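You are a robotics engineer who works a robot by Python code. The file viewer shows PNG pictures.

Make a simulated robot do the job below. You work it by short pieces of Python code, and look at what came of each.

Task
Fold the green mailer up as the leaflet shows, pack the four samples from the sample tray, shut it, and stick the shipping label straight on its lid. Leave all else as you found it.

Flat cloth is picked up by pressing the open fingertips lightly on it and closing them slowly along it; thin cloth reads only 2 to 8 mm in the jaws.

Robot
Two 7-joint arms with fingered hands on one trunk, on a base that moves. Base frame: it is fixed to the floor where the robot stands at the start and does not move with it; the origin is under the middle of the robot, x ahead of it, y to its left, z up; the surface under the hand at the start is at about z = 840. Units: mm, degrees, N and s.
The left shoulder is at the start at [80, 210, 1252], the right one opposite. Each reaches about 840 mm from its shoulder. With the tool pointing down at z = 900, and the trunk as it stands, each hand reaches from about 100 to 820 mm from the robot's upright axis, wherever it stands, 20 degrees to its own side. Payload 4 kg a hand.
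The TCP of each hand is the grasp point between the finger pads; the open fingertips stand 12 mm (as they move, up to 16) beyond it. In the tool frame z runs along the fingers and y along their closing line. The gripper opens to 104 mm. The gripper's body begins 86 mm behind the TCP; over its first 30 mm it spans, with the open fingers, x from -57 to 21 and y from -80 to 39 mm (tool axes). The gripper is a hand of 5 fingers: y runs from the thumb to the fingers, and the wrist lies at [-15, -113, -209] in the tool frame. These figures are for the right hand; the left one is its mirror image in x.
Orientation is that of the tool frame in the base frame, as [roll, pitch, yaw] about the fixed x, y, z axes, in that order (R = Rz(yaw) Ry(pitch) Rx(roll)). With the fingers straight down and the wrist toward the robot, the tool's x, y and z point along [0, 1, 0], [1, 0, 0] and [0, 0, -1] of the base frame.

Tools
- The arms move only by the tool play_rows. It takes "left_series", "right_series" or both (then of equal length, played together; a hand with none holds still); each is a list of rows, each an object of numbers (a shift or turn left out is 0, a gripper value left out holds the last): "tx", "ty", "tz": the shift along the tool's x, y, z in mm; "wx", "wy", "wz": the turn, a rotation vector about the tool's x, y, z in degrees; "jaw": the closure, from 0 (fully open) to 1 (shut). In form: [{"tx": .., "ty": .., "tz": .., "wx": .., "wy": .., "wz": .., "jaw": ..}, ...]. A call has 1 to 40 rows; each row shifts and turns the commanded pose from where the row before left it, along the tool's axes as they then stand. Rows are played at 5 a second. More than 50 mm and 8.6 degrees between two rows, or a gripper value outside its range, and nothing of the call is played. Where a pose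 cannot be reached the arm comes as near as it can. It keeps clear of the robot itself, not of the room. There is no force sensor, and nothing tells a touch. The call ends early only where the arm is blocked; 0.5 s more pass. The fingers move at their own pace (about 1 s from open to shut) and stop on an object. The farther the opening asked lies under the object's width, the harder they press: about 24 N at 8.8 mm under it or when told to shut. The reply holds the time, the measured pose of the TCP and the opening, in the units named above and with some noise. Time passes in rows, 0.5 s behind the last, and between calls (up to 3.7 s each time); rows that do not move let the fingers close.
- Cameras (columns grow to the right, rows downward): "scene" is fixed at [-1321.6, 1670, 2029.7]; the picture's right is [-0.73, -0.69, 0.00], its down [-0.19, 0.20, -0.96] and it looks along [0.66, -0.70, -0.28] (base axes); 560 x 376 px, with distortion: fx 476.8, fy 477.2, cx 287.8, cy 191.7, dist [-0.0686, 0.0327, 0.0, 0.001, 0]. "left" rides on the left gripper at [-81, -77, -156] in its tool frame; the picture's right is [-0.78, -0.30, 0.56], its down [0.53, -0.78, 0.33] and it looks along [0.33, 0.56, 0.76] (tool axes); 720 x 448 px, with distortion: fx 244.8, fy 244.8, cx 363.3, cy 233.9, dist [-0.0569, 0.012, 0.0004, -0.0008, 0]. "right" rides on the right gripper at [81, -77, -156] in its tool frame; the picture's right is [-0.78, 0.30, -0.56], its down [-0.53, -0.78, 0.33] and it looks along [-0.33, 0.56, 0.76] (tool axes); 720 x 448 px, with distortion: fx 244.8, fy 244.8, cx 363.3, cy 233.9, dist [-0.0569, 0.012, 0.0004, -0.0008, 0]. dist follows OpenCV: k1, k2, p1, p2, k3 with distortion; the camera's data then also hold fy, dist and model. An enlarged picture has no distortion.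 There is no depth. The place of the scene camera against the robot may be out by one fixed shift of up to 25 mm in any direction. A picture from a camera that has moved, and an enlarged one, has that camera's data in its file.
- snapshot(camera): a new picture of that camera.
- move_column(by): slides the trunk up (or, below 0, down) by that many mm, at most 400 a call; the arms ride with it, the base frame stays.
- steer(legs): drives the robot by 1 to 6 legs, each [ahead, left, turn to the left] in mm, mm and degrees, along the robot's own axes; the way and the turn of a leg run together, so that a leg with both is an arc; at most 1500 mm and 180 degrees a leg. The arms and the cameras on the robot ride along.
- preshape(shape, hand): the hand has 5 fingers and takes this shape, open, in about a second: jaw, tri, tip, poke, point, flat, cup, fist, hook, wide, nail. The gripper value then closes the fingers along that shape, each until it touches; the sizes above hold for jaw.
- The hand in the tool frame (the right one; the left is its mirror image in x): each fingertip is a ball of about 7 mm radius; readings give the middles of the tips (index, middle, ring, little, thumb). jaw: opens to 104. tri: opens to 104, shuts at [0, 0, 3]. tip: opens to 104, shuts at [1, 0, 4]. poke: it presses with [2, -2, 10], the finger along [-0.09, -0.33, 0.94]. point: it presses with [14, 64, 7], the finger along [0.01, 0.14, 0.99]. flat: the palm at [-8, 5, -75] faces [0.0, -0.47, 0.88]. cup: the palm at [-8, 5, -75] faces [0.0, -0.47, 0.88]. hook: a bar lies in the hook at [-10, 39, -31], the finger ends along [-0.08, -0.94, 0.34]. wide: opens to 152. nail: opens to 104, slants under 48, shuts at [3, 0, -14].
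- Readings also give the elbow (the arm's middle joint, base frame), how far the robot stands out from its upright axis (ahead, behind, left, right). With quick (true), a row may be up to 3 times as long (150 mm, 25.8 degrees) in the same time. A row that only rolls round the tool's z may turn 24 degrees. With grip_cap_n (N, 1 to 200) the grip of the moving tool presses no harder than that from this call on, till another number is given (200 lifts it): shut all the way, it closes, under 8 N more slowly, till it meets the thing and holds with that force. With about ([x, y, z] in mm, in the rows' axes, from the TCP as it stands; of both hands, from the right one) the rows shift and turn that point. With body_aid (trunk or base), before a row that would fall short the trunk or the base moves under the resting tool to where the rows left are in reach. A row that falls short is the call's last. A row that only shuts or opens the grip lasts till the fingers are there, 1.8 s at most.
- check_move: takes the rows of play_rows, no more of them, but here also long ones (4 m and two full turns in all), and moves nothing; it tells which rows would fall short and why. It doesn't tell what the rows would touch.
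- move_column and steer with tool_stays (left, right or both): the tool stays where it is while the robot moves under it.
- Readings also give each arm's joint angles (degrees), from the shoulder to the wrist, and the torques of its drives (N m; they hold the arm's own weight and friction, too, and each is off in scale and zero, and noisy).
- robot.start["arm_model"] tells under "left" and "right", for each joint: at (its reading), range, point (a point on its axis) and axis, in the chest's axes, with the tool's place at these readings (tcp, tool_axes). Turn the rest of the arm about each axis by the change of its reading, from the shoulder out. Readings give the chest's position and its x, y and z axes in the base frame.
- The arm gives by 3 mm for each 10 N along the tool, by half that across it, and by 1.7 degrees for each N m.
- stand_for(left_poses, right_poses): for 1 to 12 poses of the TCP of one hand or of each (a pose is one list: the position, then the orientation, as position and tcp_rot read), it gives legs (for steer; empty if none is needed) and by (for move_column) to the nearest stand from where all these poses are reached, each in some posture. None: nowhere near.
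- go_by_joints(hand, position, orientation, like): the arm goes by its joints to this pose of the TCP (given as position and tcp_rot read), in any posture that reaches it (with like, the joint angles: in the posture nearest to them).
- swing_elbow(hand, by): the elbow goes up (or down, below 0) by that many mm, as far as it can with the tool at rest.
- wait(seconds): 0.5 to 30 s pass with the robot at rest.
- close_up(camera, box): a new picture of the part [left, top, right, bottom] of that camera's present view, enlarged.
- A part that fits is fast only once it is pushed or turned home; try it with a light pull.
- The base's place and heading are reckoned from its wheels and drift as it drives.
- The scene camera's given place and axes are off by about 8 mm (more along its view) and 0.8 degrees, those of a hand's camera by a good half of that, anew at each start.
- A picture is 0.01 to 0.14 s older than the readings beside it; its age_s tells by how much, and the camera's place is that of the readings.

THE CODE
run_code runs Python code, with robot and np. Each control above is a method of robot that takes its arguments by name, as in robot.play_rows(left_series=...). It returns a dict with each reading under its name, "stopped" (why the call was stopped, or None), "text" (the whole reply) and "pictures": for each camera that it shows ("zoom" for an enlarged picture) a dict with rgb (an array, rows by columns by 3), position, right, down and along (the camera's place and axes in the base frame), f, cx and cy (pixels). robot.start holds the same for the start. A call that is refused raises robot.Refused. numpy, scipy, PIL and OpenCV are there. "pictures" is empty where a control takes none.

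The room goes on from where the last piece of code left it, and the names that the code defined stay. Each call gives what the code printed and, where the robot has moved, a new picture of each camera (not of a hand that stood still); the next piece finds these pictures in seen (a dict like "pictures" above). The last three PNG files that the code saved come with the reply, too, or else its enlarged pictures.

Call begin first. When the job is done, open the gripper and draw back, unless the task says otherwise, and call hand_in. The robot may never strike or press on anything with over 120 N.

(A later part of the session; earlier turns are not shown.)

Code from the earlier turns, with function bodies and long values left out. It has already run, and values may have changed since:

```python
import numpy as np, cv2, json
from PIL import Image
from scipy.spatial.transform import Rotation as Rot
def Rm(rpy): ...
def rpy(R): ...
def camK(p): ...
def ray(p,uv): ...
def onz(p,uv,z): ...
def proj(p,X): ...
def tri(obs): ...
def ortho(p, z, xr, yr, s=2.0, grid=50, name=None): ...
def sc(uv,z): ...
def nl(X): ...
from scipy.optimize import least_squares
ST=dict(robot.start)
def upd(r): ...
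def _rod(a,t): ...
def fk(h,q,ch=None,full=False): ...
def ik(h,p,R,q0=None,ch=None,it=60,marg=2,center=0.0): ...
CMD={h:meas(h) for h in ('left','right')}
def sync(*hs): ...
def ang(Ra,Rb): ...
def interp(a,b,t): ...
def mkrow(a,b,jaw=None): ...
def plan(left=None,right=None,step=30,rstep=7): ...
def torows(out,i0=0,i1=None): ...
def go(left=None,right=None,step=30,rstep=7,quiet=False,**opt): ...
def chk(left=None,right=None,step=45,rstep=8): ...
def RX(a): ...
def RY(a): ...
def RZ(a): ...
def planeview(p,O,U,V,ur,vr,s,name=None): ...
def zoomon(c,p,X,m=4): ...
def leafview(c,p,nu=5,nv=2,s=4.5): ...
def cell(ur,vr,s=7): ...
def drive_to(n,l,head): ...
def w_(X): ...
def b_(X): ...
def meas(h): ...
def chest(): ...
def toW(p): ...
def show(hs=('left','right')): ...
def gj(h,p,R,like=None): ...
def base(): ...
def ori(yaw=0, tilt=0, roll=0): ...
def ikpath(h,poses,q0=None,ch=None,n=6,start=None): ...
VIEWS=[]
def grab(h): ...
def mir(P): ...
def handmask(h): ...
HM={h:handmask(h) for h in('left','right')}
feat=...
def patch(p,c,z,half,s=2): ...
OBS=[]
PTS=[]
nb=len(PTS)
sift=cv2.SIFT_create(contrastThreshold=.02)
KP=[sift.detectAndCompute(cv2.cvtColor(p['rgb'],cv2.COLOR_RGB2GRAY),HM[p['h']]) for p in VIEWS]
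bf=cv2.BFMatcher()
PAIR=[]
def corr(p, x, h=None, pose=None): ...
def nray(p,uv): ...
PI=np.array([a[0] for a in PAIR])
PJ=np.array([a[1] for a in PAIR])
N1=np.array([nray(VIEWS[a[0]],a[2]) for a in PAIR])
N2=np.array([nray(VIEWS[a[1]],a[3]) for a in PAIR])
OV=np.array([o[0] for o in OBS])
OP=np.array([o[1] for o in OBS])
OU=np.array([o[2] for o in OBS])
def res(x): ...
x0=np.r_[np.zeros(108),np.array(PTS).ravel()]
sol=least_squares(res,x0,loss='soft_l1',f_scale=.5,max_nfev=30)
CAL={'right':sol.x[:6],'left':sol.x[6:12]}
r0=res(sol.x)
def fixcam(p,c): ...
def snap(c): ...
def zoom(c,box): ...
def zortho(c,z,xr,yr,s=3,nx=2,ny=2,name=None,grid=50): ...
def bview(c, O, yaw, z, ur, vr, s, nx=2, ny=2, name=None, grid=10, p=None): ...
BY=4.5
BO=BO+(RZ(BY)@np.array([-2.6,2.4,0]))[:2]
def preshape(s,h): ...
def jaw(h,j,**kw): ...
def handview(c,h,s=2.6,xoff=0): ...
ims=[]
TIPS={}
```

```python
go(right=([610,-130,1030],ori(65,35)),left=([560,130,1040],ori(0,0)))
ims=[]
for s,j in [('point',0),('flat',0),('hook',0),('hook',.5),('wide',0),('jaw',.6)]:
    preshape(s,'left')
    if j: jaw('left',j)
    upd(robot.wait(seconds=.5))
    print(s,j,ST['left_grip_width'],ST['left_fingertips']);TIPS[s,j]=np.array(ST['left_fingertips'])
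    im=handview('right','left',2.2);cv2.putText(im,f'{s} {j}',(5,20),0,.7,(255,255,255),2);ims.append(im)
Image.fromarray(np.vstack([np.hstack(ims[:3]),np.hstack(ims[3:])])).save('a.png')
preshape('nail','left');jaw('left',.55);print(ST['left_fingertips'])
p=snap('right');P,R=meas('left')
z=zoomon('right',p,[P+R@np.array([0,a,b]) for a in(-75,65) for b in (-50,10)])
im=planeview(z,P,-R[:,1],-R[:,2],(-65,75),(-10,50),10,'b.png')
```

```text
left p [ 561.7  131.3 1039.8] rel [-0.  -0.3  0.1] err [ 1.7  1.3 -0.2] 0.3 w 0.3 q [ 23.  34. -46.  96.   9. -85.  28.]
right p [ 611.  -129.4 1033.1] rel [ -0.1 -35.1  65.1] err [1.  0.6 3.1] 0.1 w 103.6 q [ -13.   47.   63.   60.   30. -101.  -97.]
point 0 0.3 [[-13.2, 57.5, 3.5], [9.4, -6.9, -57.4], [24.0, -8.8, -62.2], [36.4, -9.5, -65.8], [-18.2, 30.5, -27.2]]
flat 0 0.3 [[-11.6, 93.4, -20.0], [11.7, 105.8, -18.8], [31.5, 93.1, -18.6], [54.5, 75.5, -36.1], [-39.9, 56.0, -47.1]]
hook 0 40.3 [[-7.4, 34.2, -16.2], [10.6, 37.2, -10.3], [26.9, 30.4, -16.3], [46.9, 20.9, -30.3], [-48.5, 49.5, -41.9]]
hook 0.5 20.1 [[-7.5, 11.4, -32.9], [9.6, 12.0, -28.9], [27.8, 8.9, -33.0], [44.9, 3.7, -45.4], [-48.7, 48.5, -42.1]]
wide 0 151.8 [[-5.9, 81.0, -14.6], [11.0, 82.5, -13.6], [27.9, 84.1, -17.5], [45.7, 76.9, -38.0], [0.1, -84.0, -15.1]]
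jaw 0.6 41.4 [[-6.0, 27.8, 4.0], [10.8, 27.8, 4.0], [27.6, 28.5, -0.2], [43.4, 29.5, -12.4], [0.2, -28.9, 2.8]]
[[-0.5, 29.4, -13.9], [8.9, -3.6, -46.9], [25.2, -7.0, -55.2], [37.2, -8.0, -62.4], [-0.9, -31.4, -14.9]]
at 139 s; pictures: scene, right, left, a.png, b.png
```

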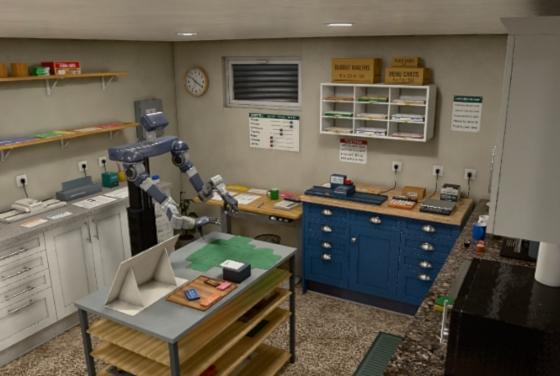

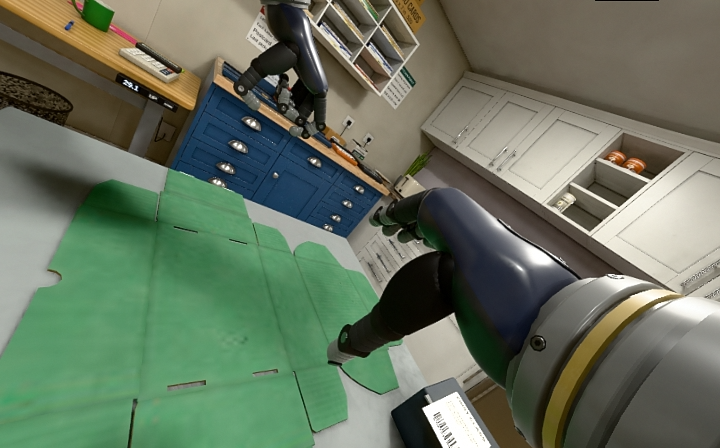

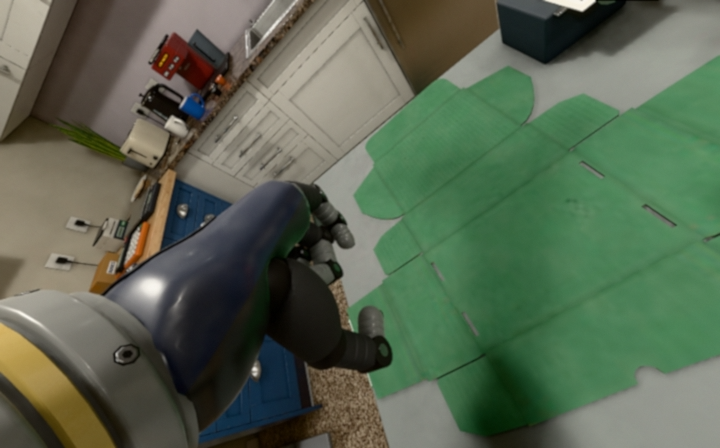

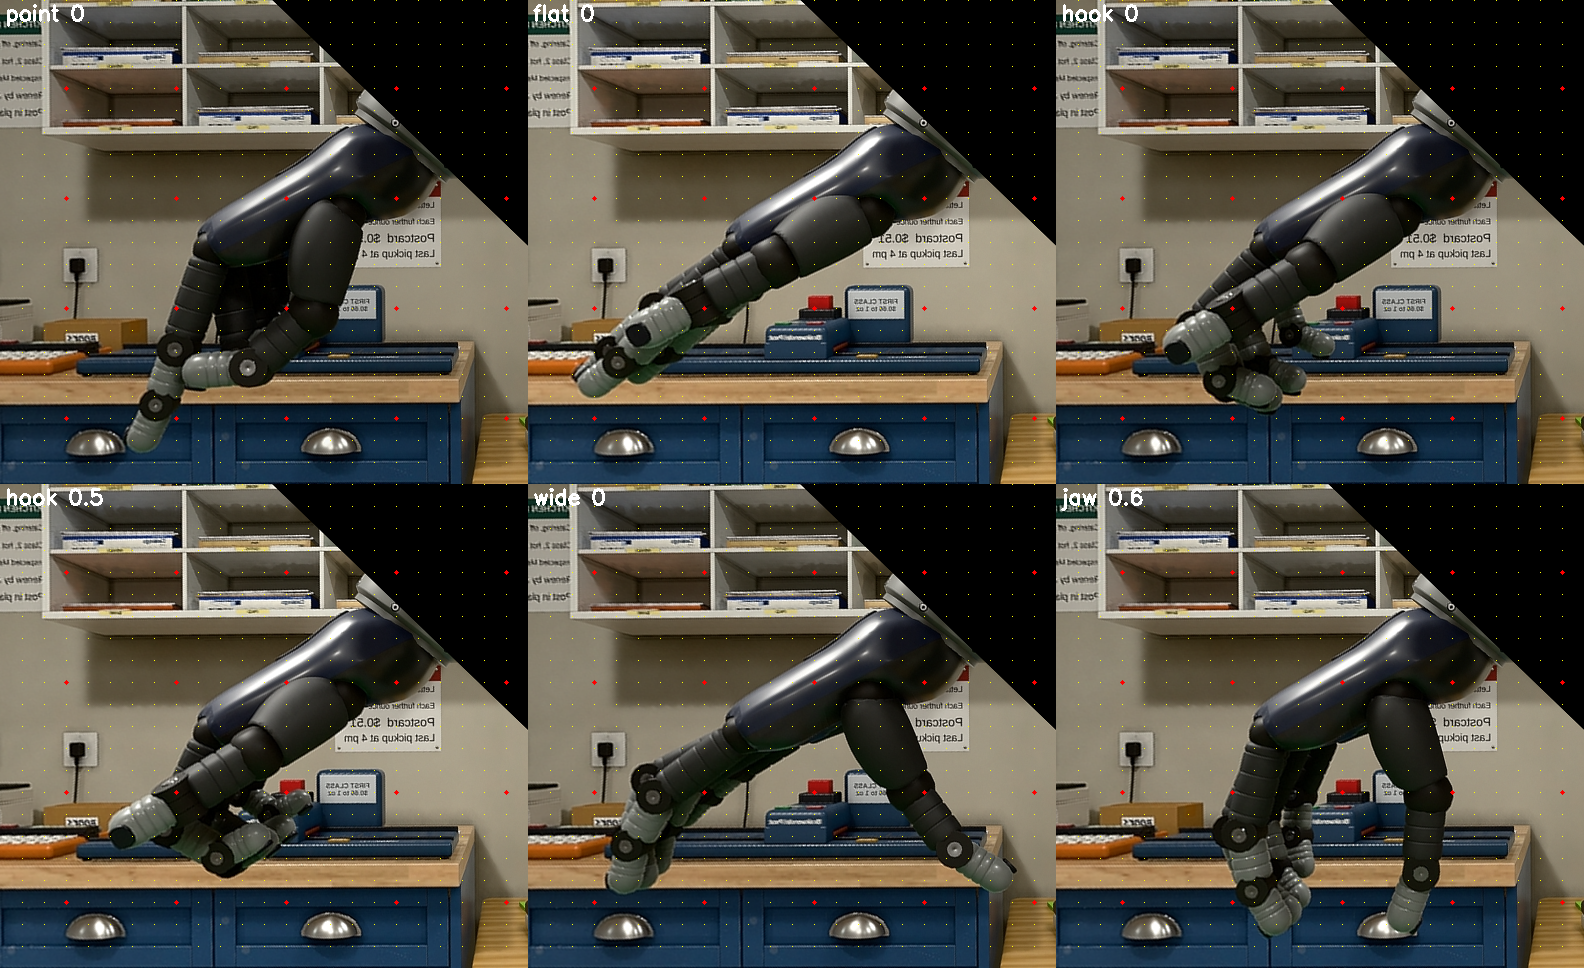

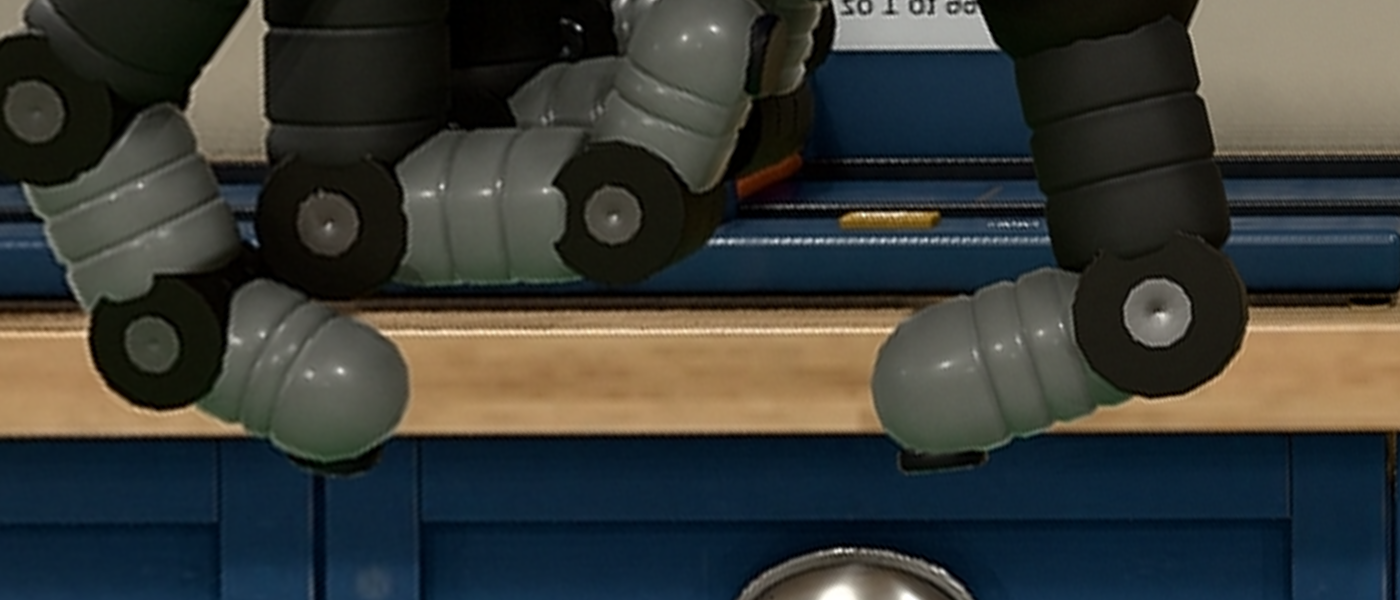

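```python
def B(u,v,z=0): # box frame -> W
    return np.r_[BO,ZT]+RZ(BY)@np.array([u,v,z],float)
ZT=837.5
def tips(h):
    P,R=meas(h);return P+np.array(ST[h+'_fingertips'])@R.T
def rest(s=.5): return upd(robot.wait(seconds=s))
def fix(*hs):
    tg={h:CMD[h] for h in hs};rest();sync(*hs);go(quiet=True,**tg)
def mv(h,d,step=30,**kw):
    return go(**{h:(CMD[h][0]+np.array(d,float),CMD[h][1])},step=step,**kw)
def force(h,t0):
    p,R,pts,axs=fk(h,ST[h+'_joint angles'],None,True);J=np.cross(axs,p-pts)/1000
    return np.linalg.lstsq(J,np.array(ST[h+'_joint torques'])-t0,rcond=None)[0]
def probe(h,d,n,thr=1.5,verbose=True):
    d=np.array(d,float);u=d/np.linalg.norm(d);e0=meas(h)[0]-CMD[h][0];t0=np.array(ST[h+'_joint torques']);f0=np.array(ST[h+'_fingertips'])
    for i in range(n):
        r=mv(h,d,quiet=True);e=meas(h)[0]-CMD[h][0]-e0
        if verbose: print(i,'cmd',CMD[h][0],'lag',round(-e@u,1),'tipz',tips(h)[:,2],'F',force(h,t0),'dtip',round(abs(np.array(ST[h+'_fingertips'])-f0).max(),1))
        if -e@u>thr or r['bad']: break
go(left=([470,200,1050],ori(-10,0)),right=(B(20,-60,70),ori(50,0)))
preshape('jaw','right');jaw('right',.6)
go(right=(B(25,-60,22),ori(50,0)));fix('right');show()
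probe('right',[0,0,-1.5],12,2.0)
```

```text
left p [ 472.1  200.7 1048.6] rel [  0.   -0.3 -10.1] err [ 2.1  0.7 -1.4] 0.3 w 46.5 q [ 46.  18. -47. 116.  17. -90.  -0.]
right p [603.9 -56.7 910. ] rel [-0.2 -0.1 50.2] err [0.5 0.9 2.5] 0.3 w 103.6 q [-33.  42.  55.  59.   1. -70. -68.]
right p [609.5 -58.9 862.9] rel [-0.1 -0.2 50.2] err [ 1.1 -1.7  3.4] 0.3 w 40.6 q [-29.  42.  57.  48.   1. -61. -73.]
left p [ 472.2  200.5 1048.7] rel [  0.   -0.3 -10.1] err [ 2.2  0.5 -1.3] 0.3 w 46.5 q [ 46.  18. -47. 116.  17. -90.  -0.]
right p [609.1 -56.8 858.2] rel [-0.1 -0.2 49.8] err [ 0.7  0.4 -1.3] 0.3 w 40.6 q [-30.  42.  57.  47.   1. -60. -73.]
0 cmd [608.4 -57.2 858. ] lag -1.2 tipz [852.2 851.5 855.7 868.1 853. ] F [-1.1  0.2  0.4] dtip 0.0
1 cmd [608.4 -57.2 856.5] lag 0.1 tipz [852.  851.3 855.5 867.9 852.8] F [-0.1  0.  -0.3] dtip 0.0
2 cmd [608.4 -57.2 855. ] lag 1.7 tipz [852.1 851.2 855.7 868.1 852.8] F [ 0.5  0.5 -3.6] dtip 1.3
3 cmd [608.4 -57.2 853.5] lag 3.1 tipz [851.3 850.9 855.6 868.  852.7] F [-0.7 -0.5 -4.2] dtip 1.7
at 147 s; pictures: scene, right, left
```

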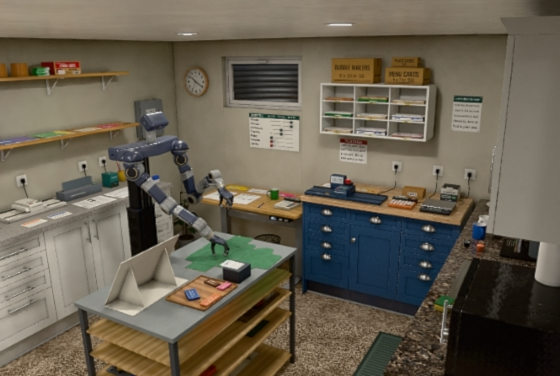

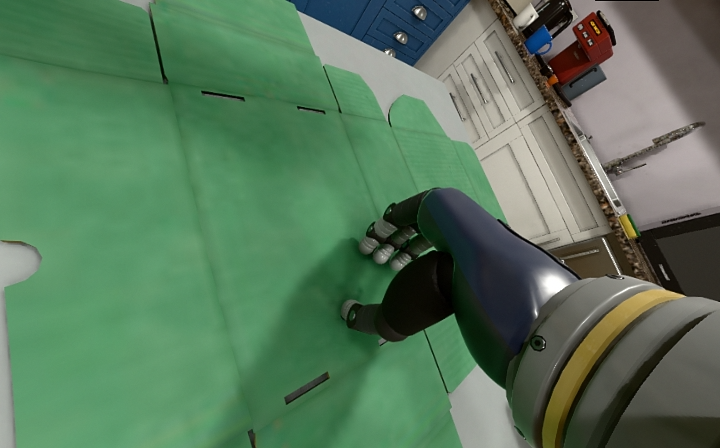

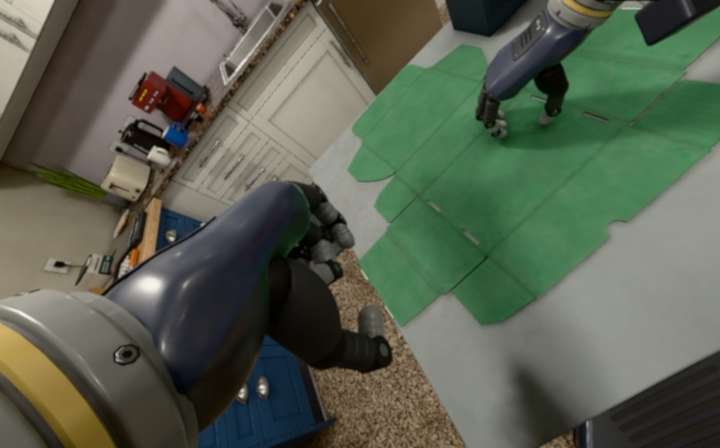

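```python
def avg(h,n=5):
    P=[];T=[];F=[]
    for i in range(n):
        rest();P.append(meas(h)[0]);T.append(ST[h+'_joint torques']);F.append(ST[h+'_fingertips'])
    return np.mean(P,0),np.mean(T,0),np.mean(F,0),np.std(P,0),np.std(T,0),np.std(F,0).mean()
mv('right',[0,0,12],quiet=True);mv('right',[0,0,-3],quiet=True)
a=avg('right');print(a[3].round(2).tolist(),a[4].round(2).tolist(),a[5]);t0=a[1];f0=a[2]
for i in range(7):
    mv('right',[0,0,-2],quiet=True);a=avg('right',3);ST['right_joint torques']=a[1]
    print(CMD['right'][0][2].round(1),a[0],force('right',t0),(a[2]-f0)[:,1:].ravel(),ST['chest position'])
z=zoom('left',[440,40,600,160])
```

```text
[0.01, 0.04, 0.04] [0.06, 0.1, 0.12, 0.08, 0.02, 0.01, 0.02] 0.0
860.5 [606.5 -56.1 858.8] [ 0.1 -0.1 -0.1] [0. 0. 0. 0. 0. 0. 0. 0. 0. 0.] [1404.7, 87.9, 1350.7]
858.5 [607.4 -55.9 856.8] [ 0.3  0.2 -0.3] [0. 0. 0. 0. 0. 0. 0. 0. 0. 0.] [1404.7, 87.9, 1350.7]
856.5 [608.  -55.5 855.8] [0.  0.1 0.1] [0. 0. 0. 0. 0. 0. 0. 0. 0. 0.] [1404.7, 87.9, 1350.7]
854.5 [608.5 -55.8 853.9] [ 0.7 -0.1 -4.1] [ 0.   0.  -1.1 -0.2  0.   0.   0.   0.   0.   0. ] [1407.3, 87.9, 1351.4]
852.5 [608.7 -54.7 854.8] [ 0.  -0.8 -7.1] [-0.7 -0.2 -1.1  0.   0.   0.   0.   0.   1.3  0.8] [1407.5, 87.9, 1351.4]
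850.5 [610.3 -54.3 854.4] [  1.2  -1.1 -10.5] [-0.7 -0.3 -0.1 -1.1  0.   0.   0.   0.  -0.1  0.5] [1407.3, 87.5, 1351.6]
848.5 [610.2 -55.2 855.6] [  0.5  -0.9 -12.8] [-1.5 -0.1 -2.3 -1.3  0.   0.   0.   0.   2.2  0.1] [1407.6, 87.5, 1351.6]
at 165 s; pictures: scene, 225_zoom.png
```

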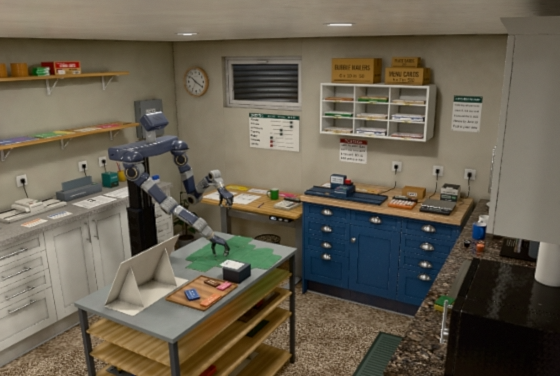

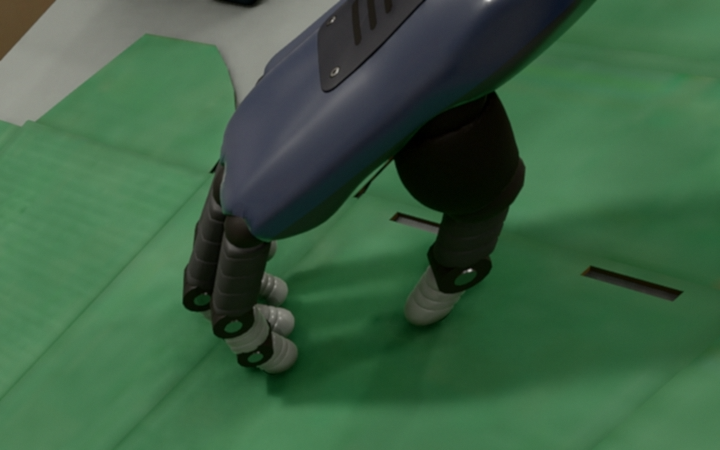

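```python
T=tips('right');print(T);print(proj(z,T))
zl=z
zr=zoom('right',[320,200,440,330]);print(proj(zr,T))
def draw(p,X,name,r=7,lines=(),sc=1):
    im=np.ascontiguousarray(p['rgb']).copy()
    if sc!=1: im=cv2.resize(im,None,fx=sc,fy=sc,interpolation=cv2.INTER_CUBIC)
    for x in X:
        uv=(proj(p,x)[0]+.5)*sc-.5;d=(np.array(x)-p['position'])@p['along']
        cv2.circle(im,(int(uv[0]*8),int(uv[1]*8)),max(8,int(8*r*sc*p['f']/d)),(255,0,0),1,cv2.LINE_AA,3)
    for L in lines:
        L=np.array(L,float);Q=np.vstack([np.linspace(L[i],L[i+1],8) for i in range(len(L)-1)])
        uv=(proj(p,Q)+.5)*sc-.5
        if (abs(uv)<9000).all(): cv2.polylines(im,[(uv*8).astype(np.int32)],False,(255,255,0),1,cv2.LINE_AA,3)
    if name: Image.fromarray(im).save(name)
    return im
_=draw(zl,T,'a.png');_=draw(zr,T,'b.png')
zl2=zoom('left',[310,200,420,380]);_=draw(zl2,tips('left'),'c.png')
```

```text
[[622.7 -30.4 850.8]
 [636.  -41.5 852.2]
 [650.3 -50.  854.5]
 [662.6 -58.8 866.9]
 [592.8 -75.5 852.9]]
[[278.7 353.4]
 [276.4 320.3]
 [267.7 289.9]
 [260.3 244.7]
 [429.2 298. ]]
[[313.1 154.6]
 [368.6 187.3]
 [423.4 208. ]
 [499.1 221. ]
 [270.3 366.9]]
at 165 s; pictures: a.png, b.png, c.png
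```

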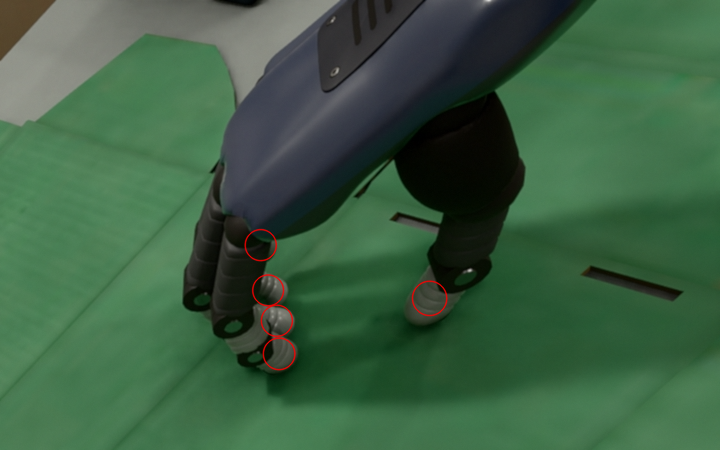

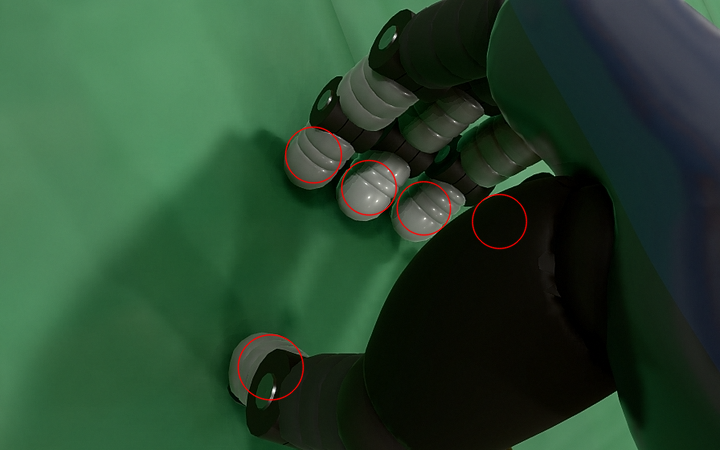

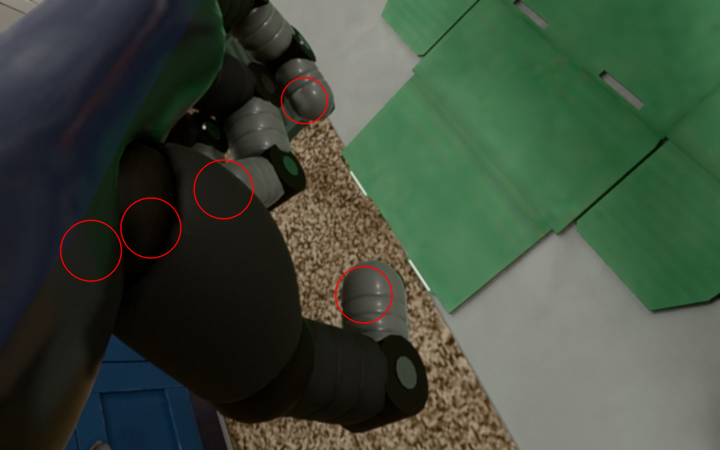

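```python
def res2(x): return np.r_[res(x),5*(x[108:].reshape(-1,3)[:,2].mean()-843)]
sol2=least_squares(res2,sol.x,loss='soft_l1',f_scale=.5,max_nfev=20);print(sol.cost,sol2.cost,np.round(sol2.x[:12],2).tolist())
CAL={'right':sol2.x[:6],'left':sol2.x[6:12]}
Pn=sol2.x[108:].reshape(-1,3);d=(Pn[:4]-sol.x[108:].reshape(-1,3)[:4]).mean(0);print(d);BO=BO+d[:2];ZT=840.5
zl2=zoom('left',[310,200,420,380]);_=draw(zl2,tips('left'),'c.png')
# left thumb nail: tool point
NAIL=np.array([-1,-25.5,-5.])
def at(X,R,pt): return (np.array(X,float)-R@np.array(pt,float),R)
Rn=ori(BY-10,8)
go(left=at(B(-155-14,75,40),Rn,NAIL))
go(left=at(B(-155-14,75,8),Rn,NAIL));fix('left')
probe('left',[0,0,-1.5],8,2.5)
zl2=zoom('left',[310,200,460,400])
```

```text
251.5251869128004 252.1838271803043 [3.44, -6.46, -5.95, -0.14, -0.22, -0.01, 4.24, 6.96, 4.1, 0.48, -0.36, -0.62]
[ 0.5 -0.1  3. ]
left p [433.3  61.1 879. ] rel [ 0.2 -8.  -5.6] err [ 2.5  0.5 -0.1] 0.2 w 46.5 q [ 43. -20. -56.  97. -23. -41.  10.]
left p [431.1  65.2 848.3] rel [ 0.1 -8.  -5.6] err [0.4 4.6 1.2] 0.1 w 46.5 q [ 43. -20. -54.  91. -24. -35.  10.]
0 cmd [430.8  60.6 845.6] lag 0.0 tipz [861.2 889.  896.6 903.5 853.4] F [-2.5  0.3  1.3] dtip 0.0
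1 cmd [430.8  60.6 844.1] lag 0.3 tipz [860.  887.9 895.5 902.4 852.3] F [ 0.6 -0.1 -0.7] dtip 0.0
2 cmd [430.8  60.6 842.6] lag 0.1 tipz [858.3 886.1 893.8 900.7 850.5] F [-0.1 -0.3 -0.2] dtip 0.0
3 cmd [430.8  60.6 841.1] lag -0.4 tipz [856.3 884.1 891.8 898.7 848.5] F [-1.1  0.3  0.6] dtip 0.0
4 cmd [430.8  60.6 839.6] lag 0.8 tipz [856.  883.9 891.5 898.4 848.3] F [ 2.3 -0.5 -4.2] dtip 0.0
5 cmd [430.8  60.6 838.1] lag 2.2 tipz [855.9 883.7 891.4 898.3 848.2] F [ 3.7 -0.8 -7.2] dtip 0.0
6 cmd [430.8  60.6 836.6] lag 3.6 tipz [855.7 883.7 891.3 898.2 848.1] F [  4.4  -0.9 -10.4] dtip 0.0
at 173 s; pictures: scene, left, c.png
```

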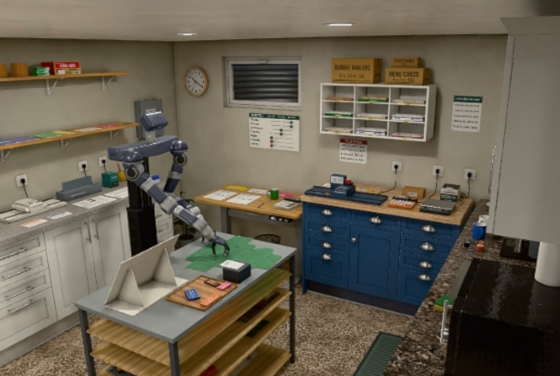

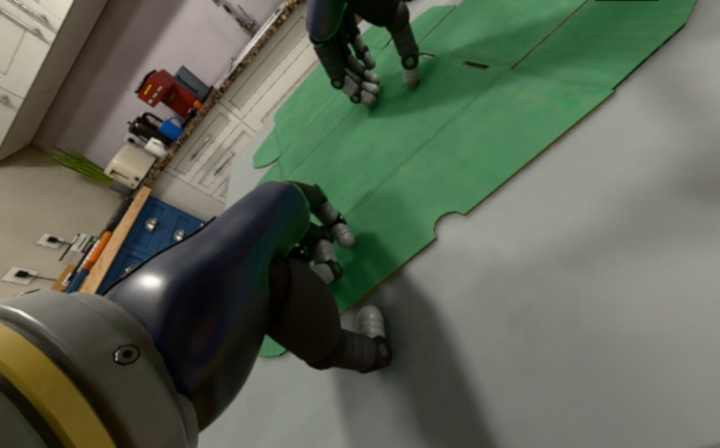

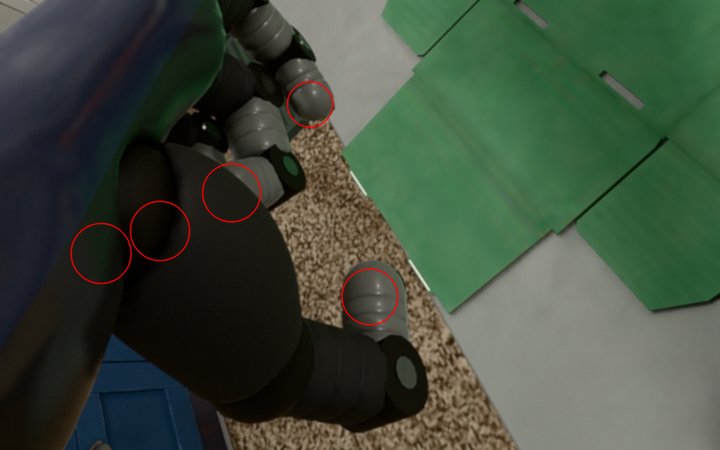

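```python
mv('left',[0,0,3.3],quiet=True)
t0=np.array(ST['left_joint torques'])
fw=RZ(BY)@np.array([1.,0,0])
for i in range(9):
    mv('left',fw*2,quiet=True);print(i,'thumb',(tips('left')[4]-B(0,0))@RZ(BY),'lag',CMD['left'][0]-meas('left')[0],'F',force('left',t0))
z=zoom('left',[310,260,440,380])
```

```text
0 thumb [-172.    72.8    7.5] lag [-2.4  3.5  2.1] F [ 2.8 -0.3 -1.3]
1 thumb [-170.3   73.5    8.7] lag [-2.1  2.7  0.9] F [ 2.9 -0.1 -0.7]
2 thumb [-167.3   73.2    8.8] lag [-3.1  3.   0.8] F [0.1 0.9 1.3]
3 thumb [-167.    72.9    9.1] lag [-1.3  3.4  0.6] F [-0.1  0.1  1.3]
4 thumb [-165.    73.     8.2] lag [-1.3  3.4  1.5] F [ 3.  -0.  -0.8]
5 thumb [-162.    72.6    8.6] lag [-2.4  3.6  1.1] F [ 2.8  0.2 -0.7]
6 thumb [-161.4   74.6    7.1] lag [-1.5  2.3  1.6] F [ 4.3  0.7 -0.5]
7 thumb [-159.8   75.9    7.4] lag [-1.1  1.1  1.3] F [ 5.8  0.5 -0.6]
8 thumb [-158.2   75.4    6.7] lag [-0.7  2.   2.2] F [ 8.2 -0.8 -2.1]
at 178 s; pictures: scene, left, 253_zoom.png
```

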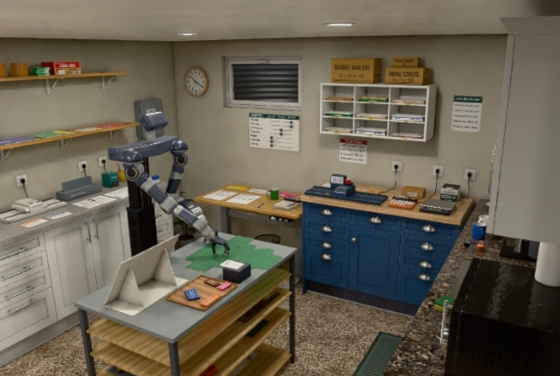

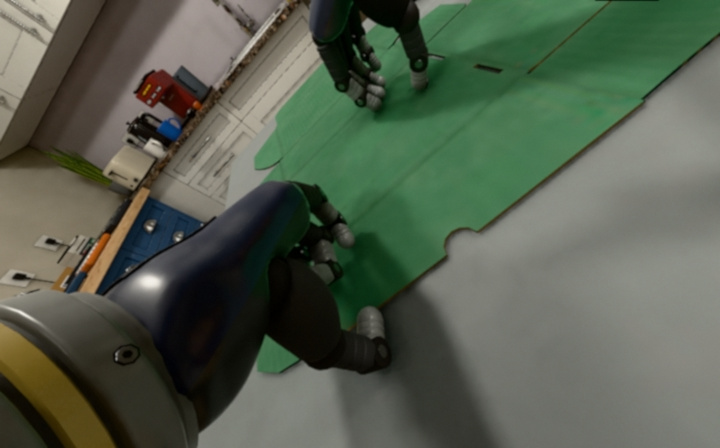

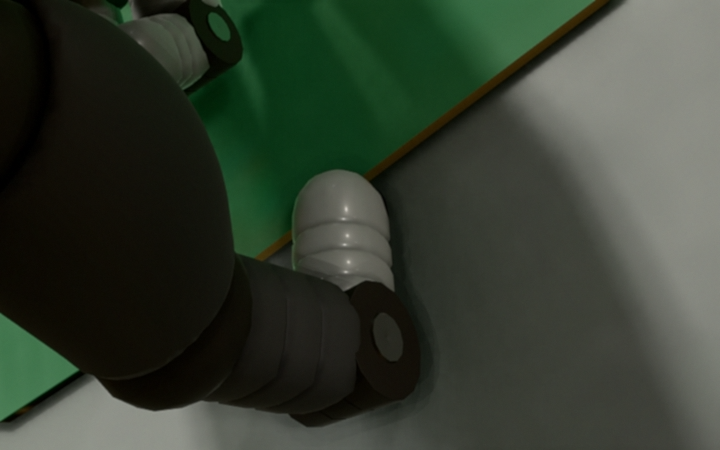

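```python
Pe=CMD['left'][0].copy()
def arcF(th,dr=0): return Pe+RZ(BY)@np.array([78-(78-dr)*np.cos(np.radians(th)),0,(78-dr)*np.sin(np.radians(th))])
for th in (4,8,15):
    go(left=(arcF(th),Rn),step=3,quiet=True);print(th,'thumb',(tips('left')[4]-B(0,0))@RZ(BY),'F',force('left',t0))
z=zoom('left',[290,220,480,390])
```

```text
4 thumb [-154.6   74.    11. ] F [ 4.7 -0.2  2.9]
8 thumb [-152.5   75.3   18.2] F [-1.3  1.4  3.2]
15 thumb [-151.9   72.4   26.7] F [2.5 0.7 0.9]
at 181 s; pictures: scene, left, 258_zoom.png
```

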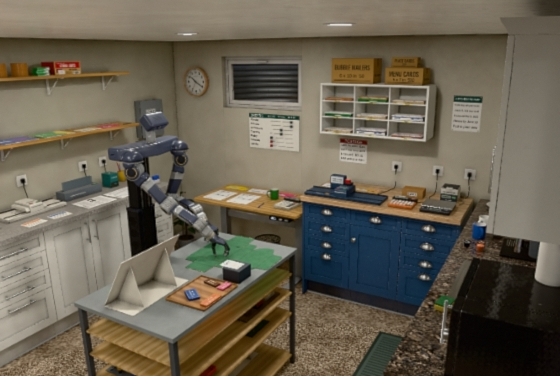

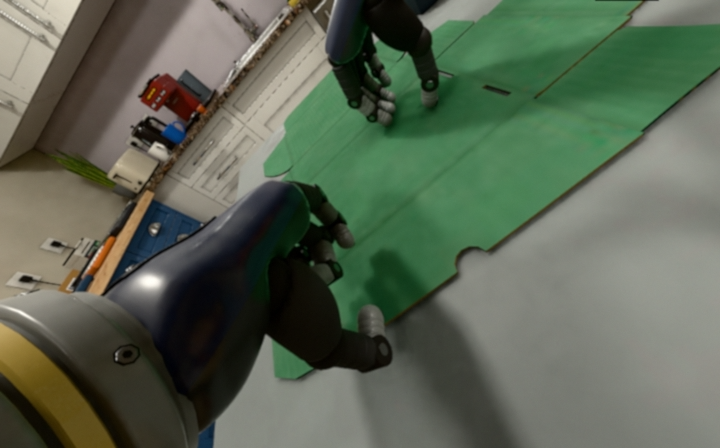

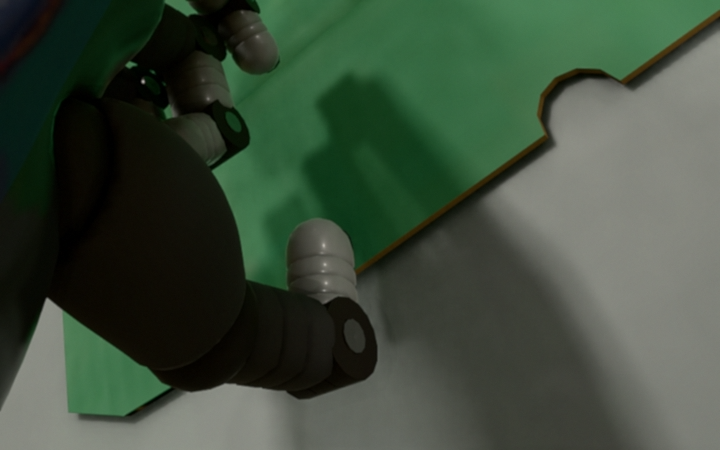

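```python
def bx(X): return (np.array(X)-B(0,0))@RZ(BY)
def nailtry(tilt,dz,push=5,v=75):
    global Pe,Rn,t0
    Rn=ori(BY,tilt)
    go(left=at(B(-155-9,v,14),Rn,NAIL),quiet=True)
    go(left=at(B(-155-9,v,4),Rn,NAIL),step=5,quiet=True);t0=np.array(ST['left_joint torques'])
    for i in range(12):
        mv('left',[0,0,-1.2],quiet=True);F=force('left',t0)
        if F[2]<-dz: break
    print('down',bx(tips('left')[4]),bx(tips('left')[0]),F)
    for i in range(push):
        mv('left',fw*2.5,quiet=True);print(i,'thumb',bx(tips('left')[4]),'F',force('left',t0))
    Pe=CMD['left'][0].copy()
nailtry(3,6,7)
z=zoom('left',[310,260,440,380])
```

```text
down [-167.4   70.     8.2] [-106.    70.4    9.9] [ 0.2 -0.5 -7.1]
0 thumb [-167.    72.3    6.1] F [ 0.2  0.5 -4.7]
1 thumb [-163.8   70.6    6.8] F [ 0.4  0.5 -5.8]
2 thumb [-161.6   70.8    7. ] F [-0.6  0.4 -5. ]
3 thumb [-158.    71.9    8.2] F [-0.6  0.6 -3.6]
4 thumb [-155.6   70.7    6.4] F [-0.8  1.  -3.5]
5 thumb [-153.6   71.     7.1] F [ 3.1  0.  -5.4]
6 thumb [-153.    72.9    6.8] F [ 4.1 -0.  -4.6]
at 189 s; pictures: scene, left, 274_zoom.png
```

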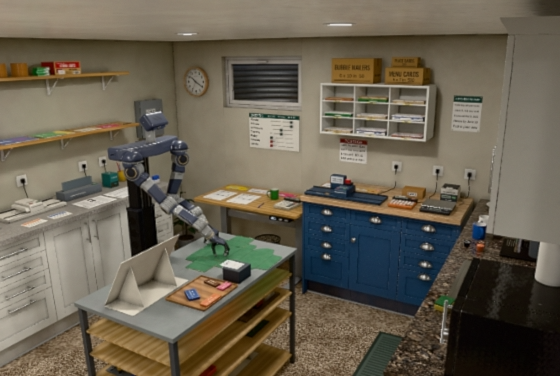

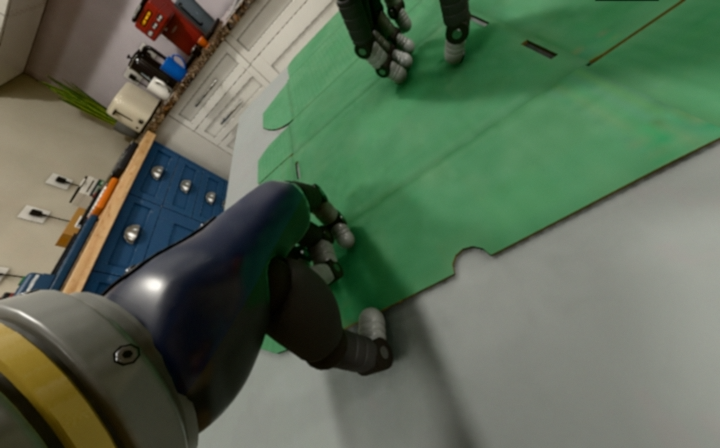

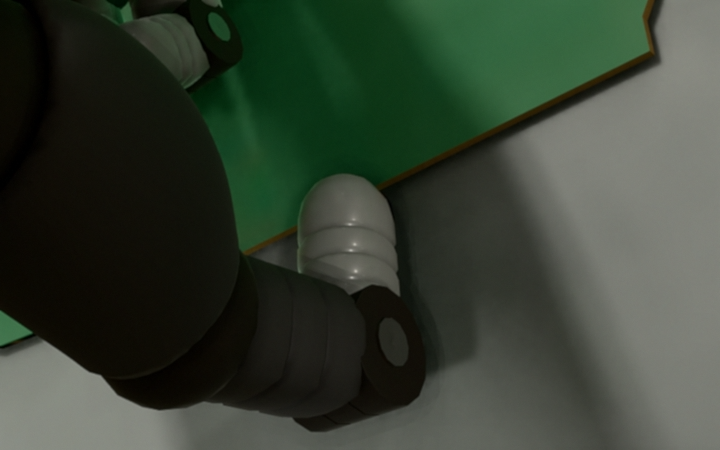

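```python
HU,HV,HW=76.6,120.8,78.2
def T_(R=np.eye(3),t=(0,0,0)):
    M=np.eye(4);M[:3,:3]=R;M[:3,3]=t;return M
# panel frames: x outward from hinge, y along hinge, z = inner-face normal; folding by +a lifts x toward z
def hinge(par,t,yaw,a): return par@T_(RZ(yaw),t)@T_(RY(-a))
ANG=dict(F=0,K=0,L=0,R=0,FL=0,FR=0,KL=0,KR=0,Ls=0,Li=0,Rs=0,Ri=0,lid=0,tuck=0,DL=0,DR=0)
ear=np.array([(0,3),(68,3),(72.4,7),(72.4,60),(47,72.5),(0,76)])
dust=np.array([(0,2),(12,4.5),(22,10),(34,18),(48,34),(68.8,65),(68.8,118),(0,142)])
def boxmodel(A=None,O=None,yaw=None):
    A={**ANG,**(A or {})};O=BO if O is None else O;yaw=BY if yaw is None else yaw
    b=T_(RZ(yaw),(O[0],O[1],ZT+2.2));P={}
    P['base']=(b,[(-HU,-HV),(HU,-HV),(HU,HV),(-HU,HV),(-HU,-HV)])
    for su in(1,-1):
        for sv in(1,-1): P[f'slot{su}{sv}']=(b,[(su*a,sv*c) for a,c in[(24.8,112.4),(56.2,112.4),(56.2,116.8),(24.8,116.8),(24.8,112.4)]])
    F=hinge(b,(-HU,0,0),180,A['F']);K=hinge(b,(HU,0,0),0,A['K'])
    P['F']=(F,[(0,-118),(78,-118),(78,-11)]+[(78-11*np.cos(t),11*np.sin(t)) for t in np.linspace(-1.57,1.57,7)]+[(78,118),(0,118)])
    P['K']=(K,[(0,-118),(78.4,-118),(78.4,118),(0,118)])
    for nm,par,s in(('FL',F,-1),('FR',F,1),('KL',K,1),('KR',K,-1)):
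        P[nm]=(hinge(par,(0,118*s,0),90*s,A[nm]),ear*np.array([1,-s]))
    for nm,s in(('L',1),('R',-1)):
        S_=hinge(b,(0,HV*s,0),90*s,A[nm]);P[nm]=(S_,[(0,-77.6),(78.8,-77.6),(78.8,77.6),(0,77.6)])
        S2=hinge(S_,(78.8,0,0),0,A[nm+'s']);S3=hinge(S2,(6.4,0,0),0,A[nm+'i']);P[nm+'s']=(S2,[(0,-73.6),(6.4,-73.5),(6.4,73.5),(0,73.6)])
        P[nm+'i']=(S3,[(0,-73.5),(76.4,-70.7),(76.4,-54),(79,-52),(79,-28),(76.4,-26),(76.4,26),(79,28),(79,52),(76.4,54),(76.4,70.7),(0,73.5)])
    Ld=hinge(K,(78.4,0,0),0,A['lid']);P['lid']=(Ld,[(0,-110),(148.8,-110),(148.8,110),(0,110)])
    P['tuck']=(hinge(Ld,(148.8,0,0),0,A['tuck']),[(0,-104.8),(50,-104.8),(65,-98),(71.6,-84),(71.6,84),(65,98),(50,104.8),(0,104.8)])
    for nm,s in(('DL',1),('DR',-1)): P[nm]=(hinge(Ld,(0,110*s,0),90*s,A[nm]),dust*np.array([1,-s]))
    return P
def pp(nm,x,y,z=0,**kw):
    M=boxmodel(**kw)[nm][0];return (M@np.array([x,y,z,1.]))[:3]
def outl(only=None,**kw):
    return [(np.c_[np.array(pl,float),np.zeros(len(pl)),np.ones(len(pl))]@M.T)[:,:3] for k,(M,pl) in boxmodel(**kw).items() if only is None or k in only]
def over(c,name=None,sc=2,box=None,only=None,p=None,**kw):
    p=p or (snap(c) if box is None else zoom(c,box));return draw(p,np.vstack([tips('left'),tips('right')]),name,lines=outl(only,**kw),sc=sc)
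_=over('left','a.png');_=over('right','b.png')
```

```text
at 189 s; pictures: a.png, b.png
```

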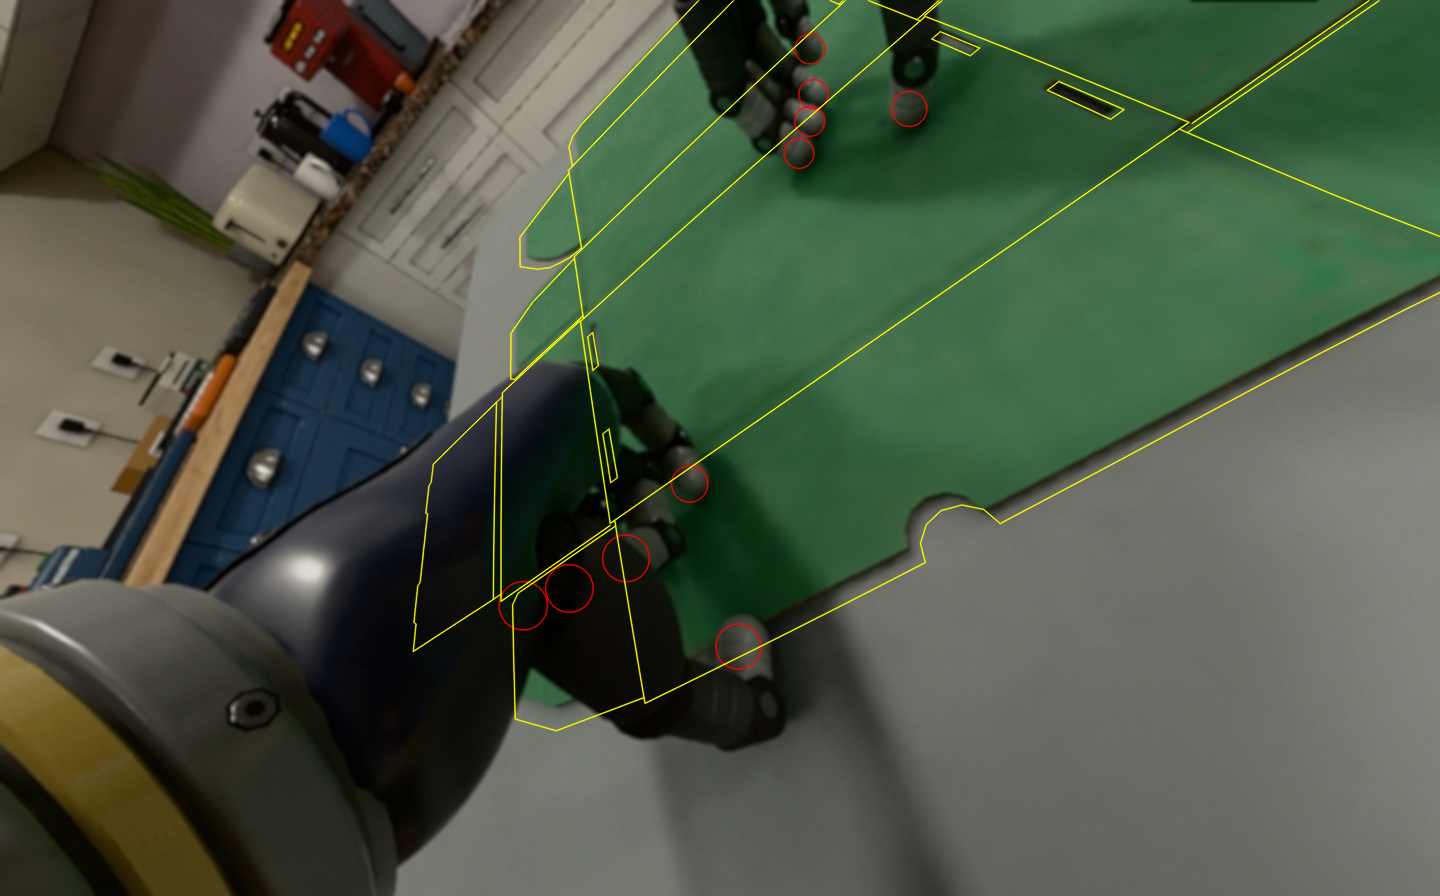

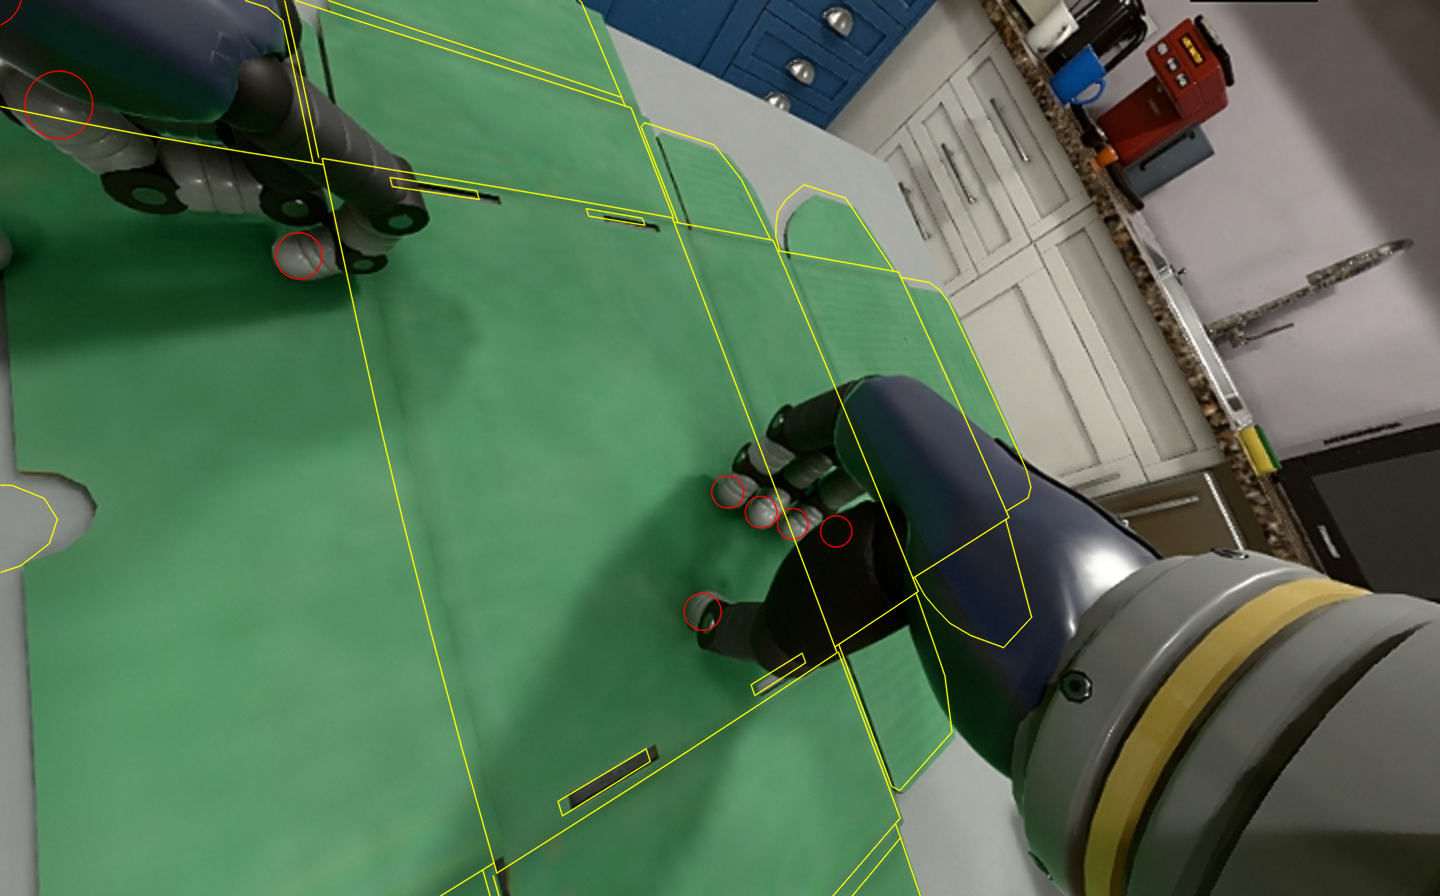

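```python
for th in (2,4,6,9):
    go(left=(arcF(th,th*.2),Rn),step=3,quiet=True);print(th,'thumb',bx(tips('left')[4]),'F',force('left',t0))
z=zoom('left',[290,220,480,390])
```

```text
2 thumb [-152.5   71.     8.4] F [ 2.8 -0.1 -0.3]
4 thumb [-152.4   71.2    8.7] F [-0.8  1.   3.6]
6 thumb [-148.3   71.8   12.1] F [-1.1  0.2  4. ]
9 thumb [-145.6   71.4   15.9] F [-5.8  1.2  4.1]
at 192 s; pictures: scene, left, 282_zoom.png
```

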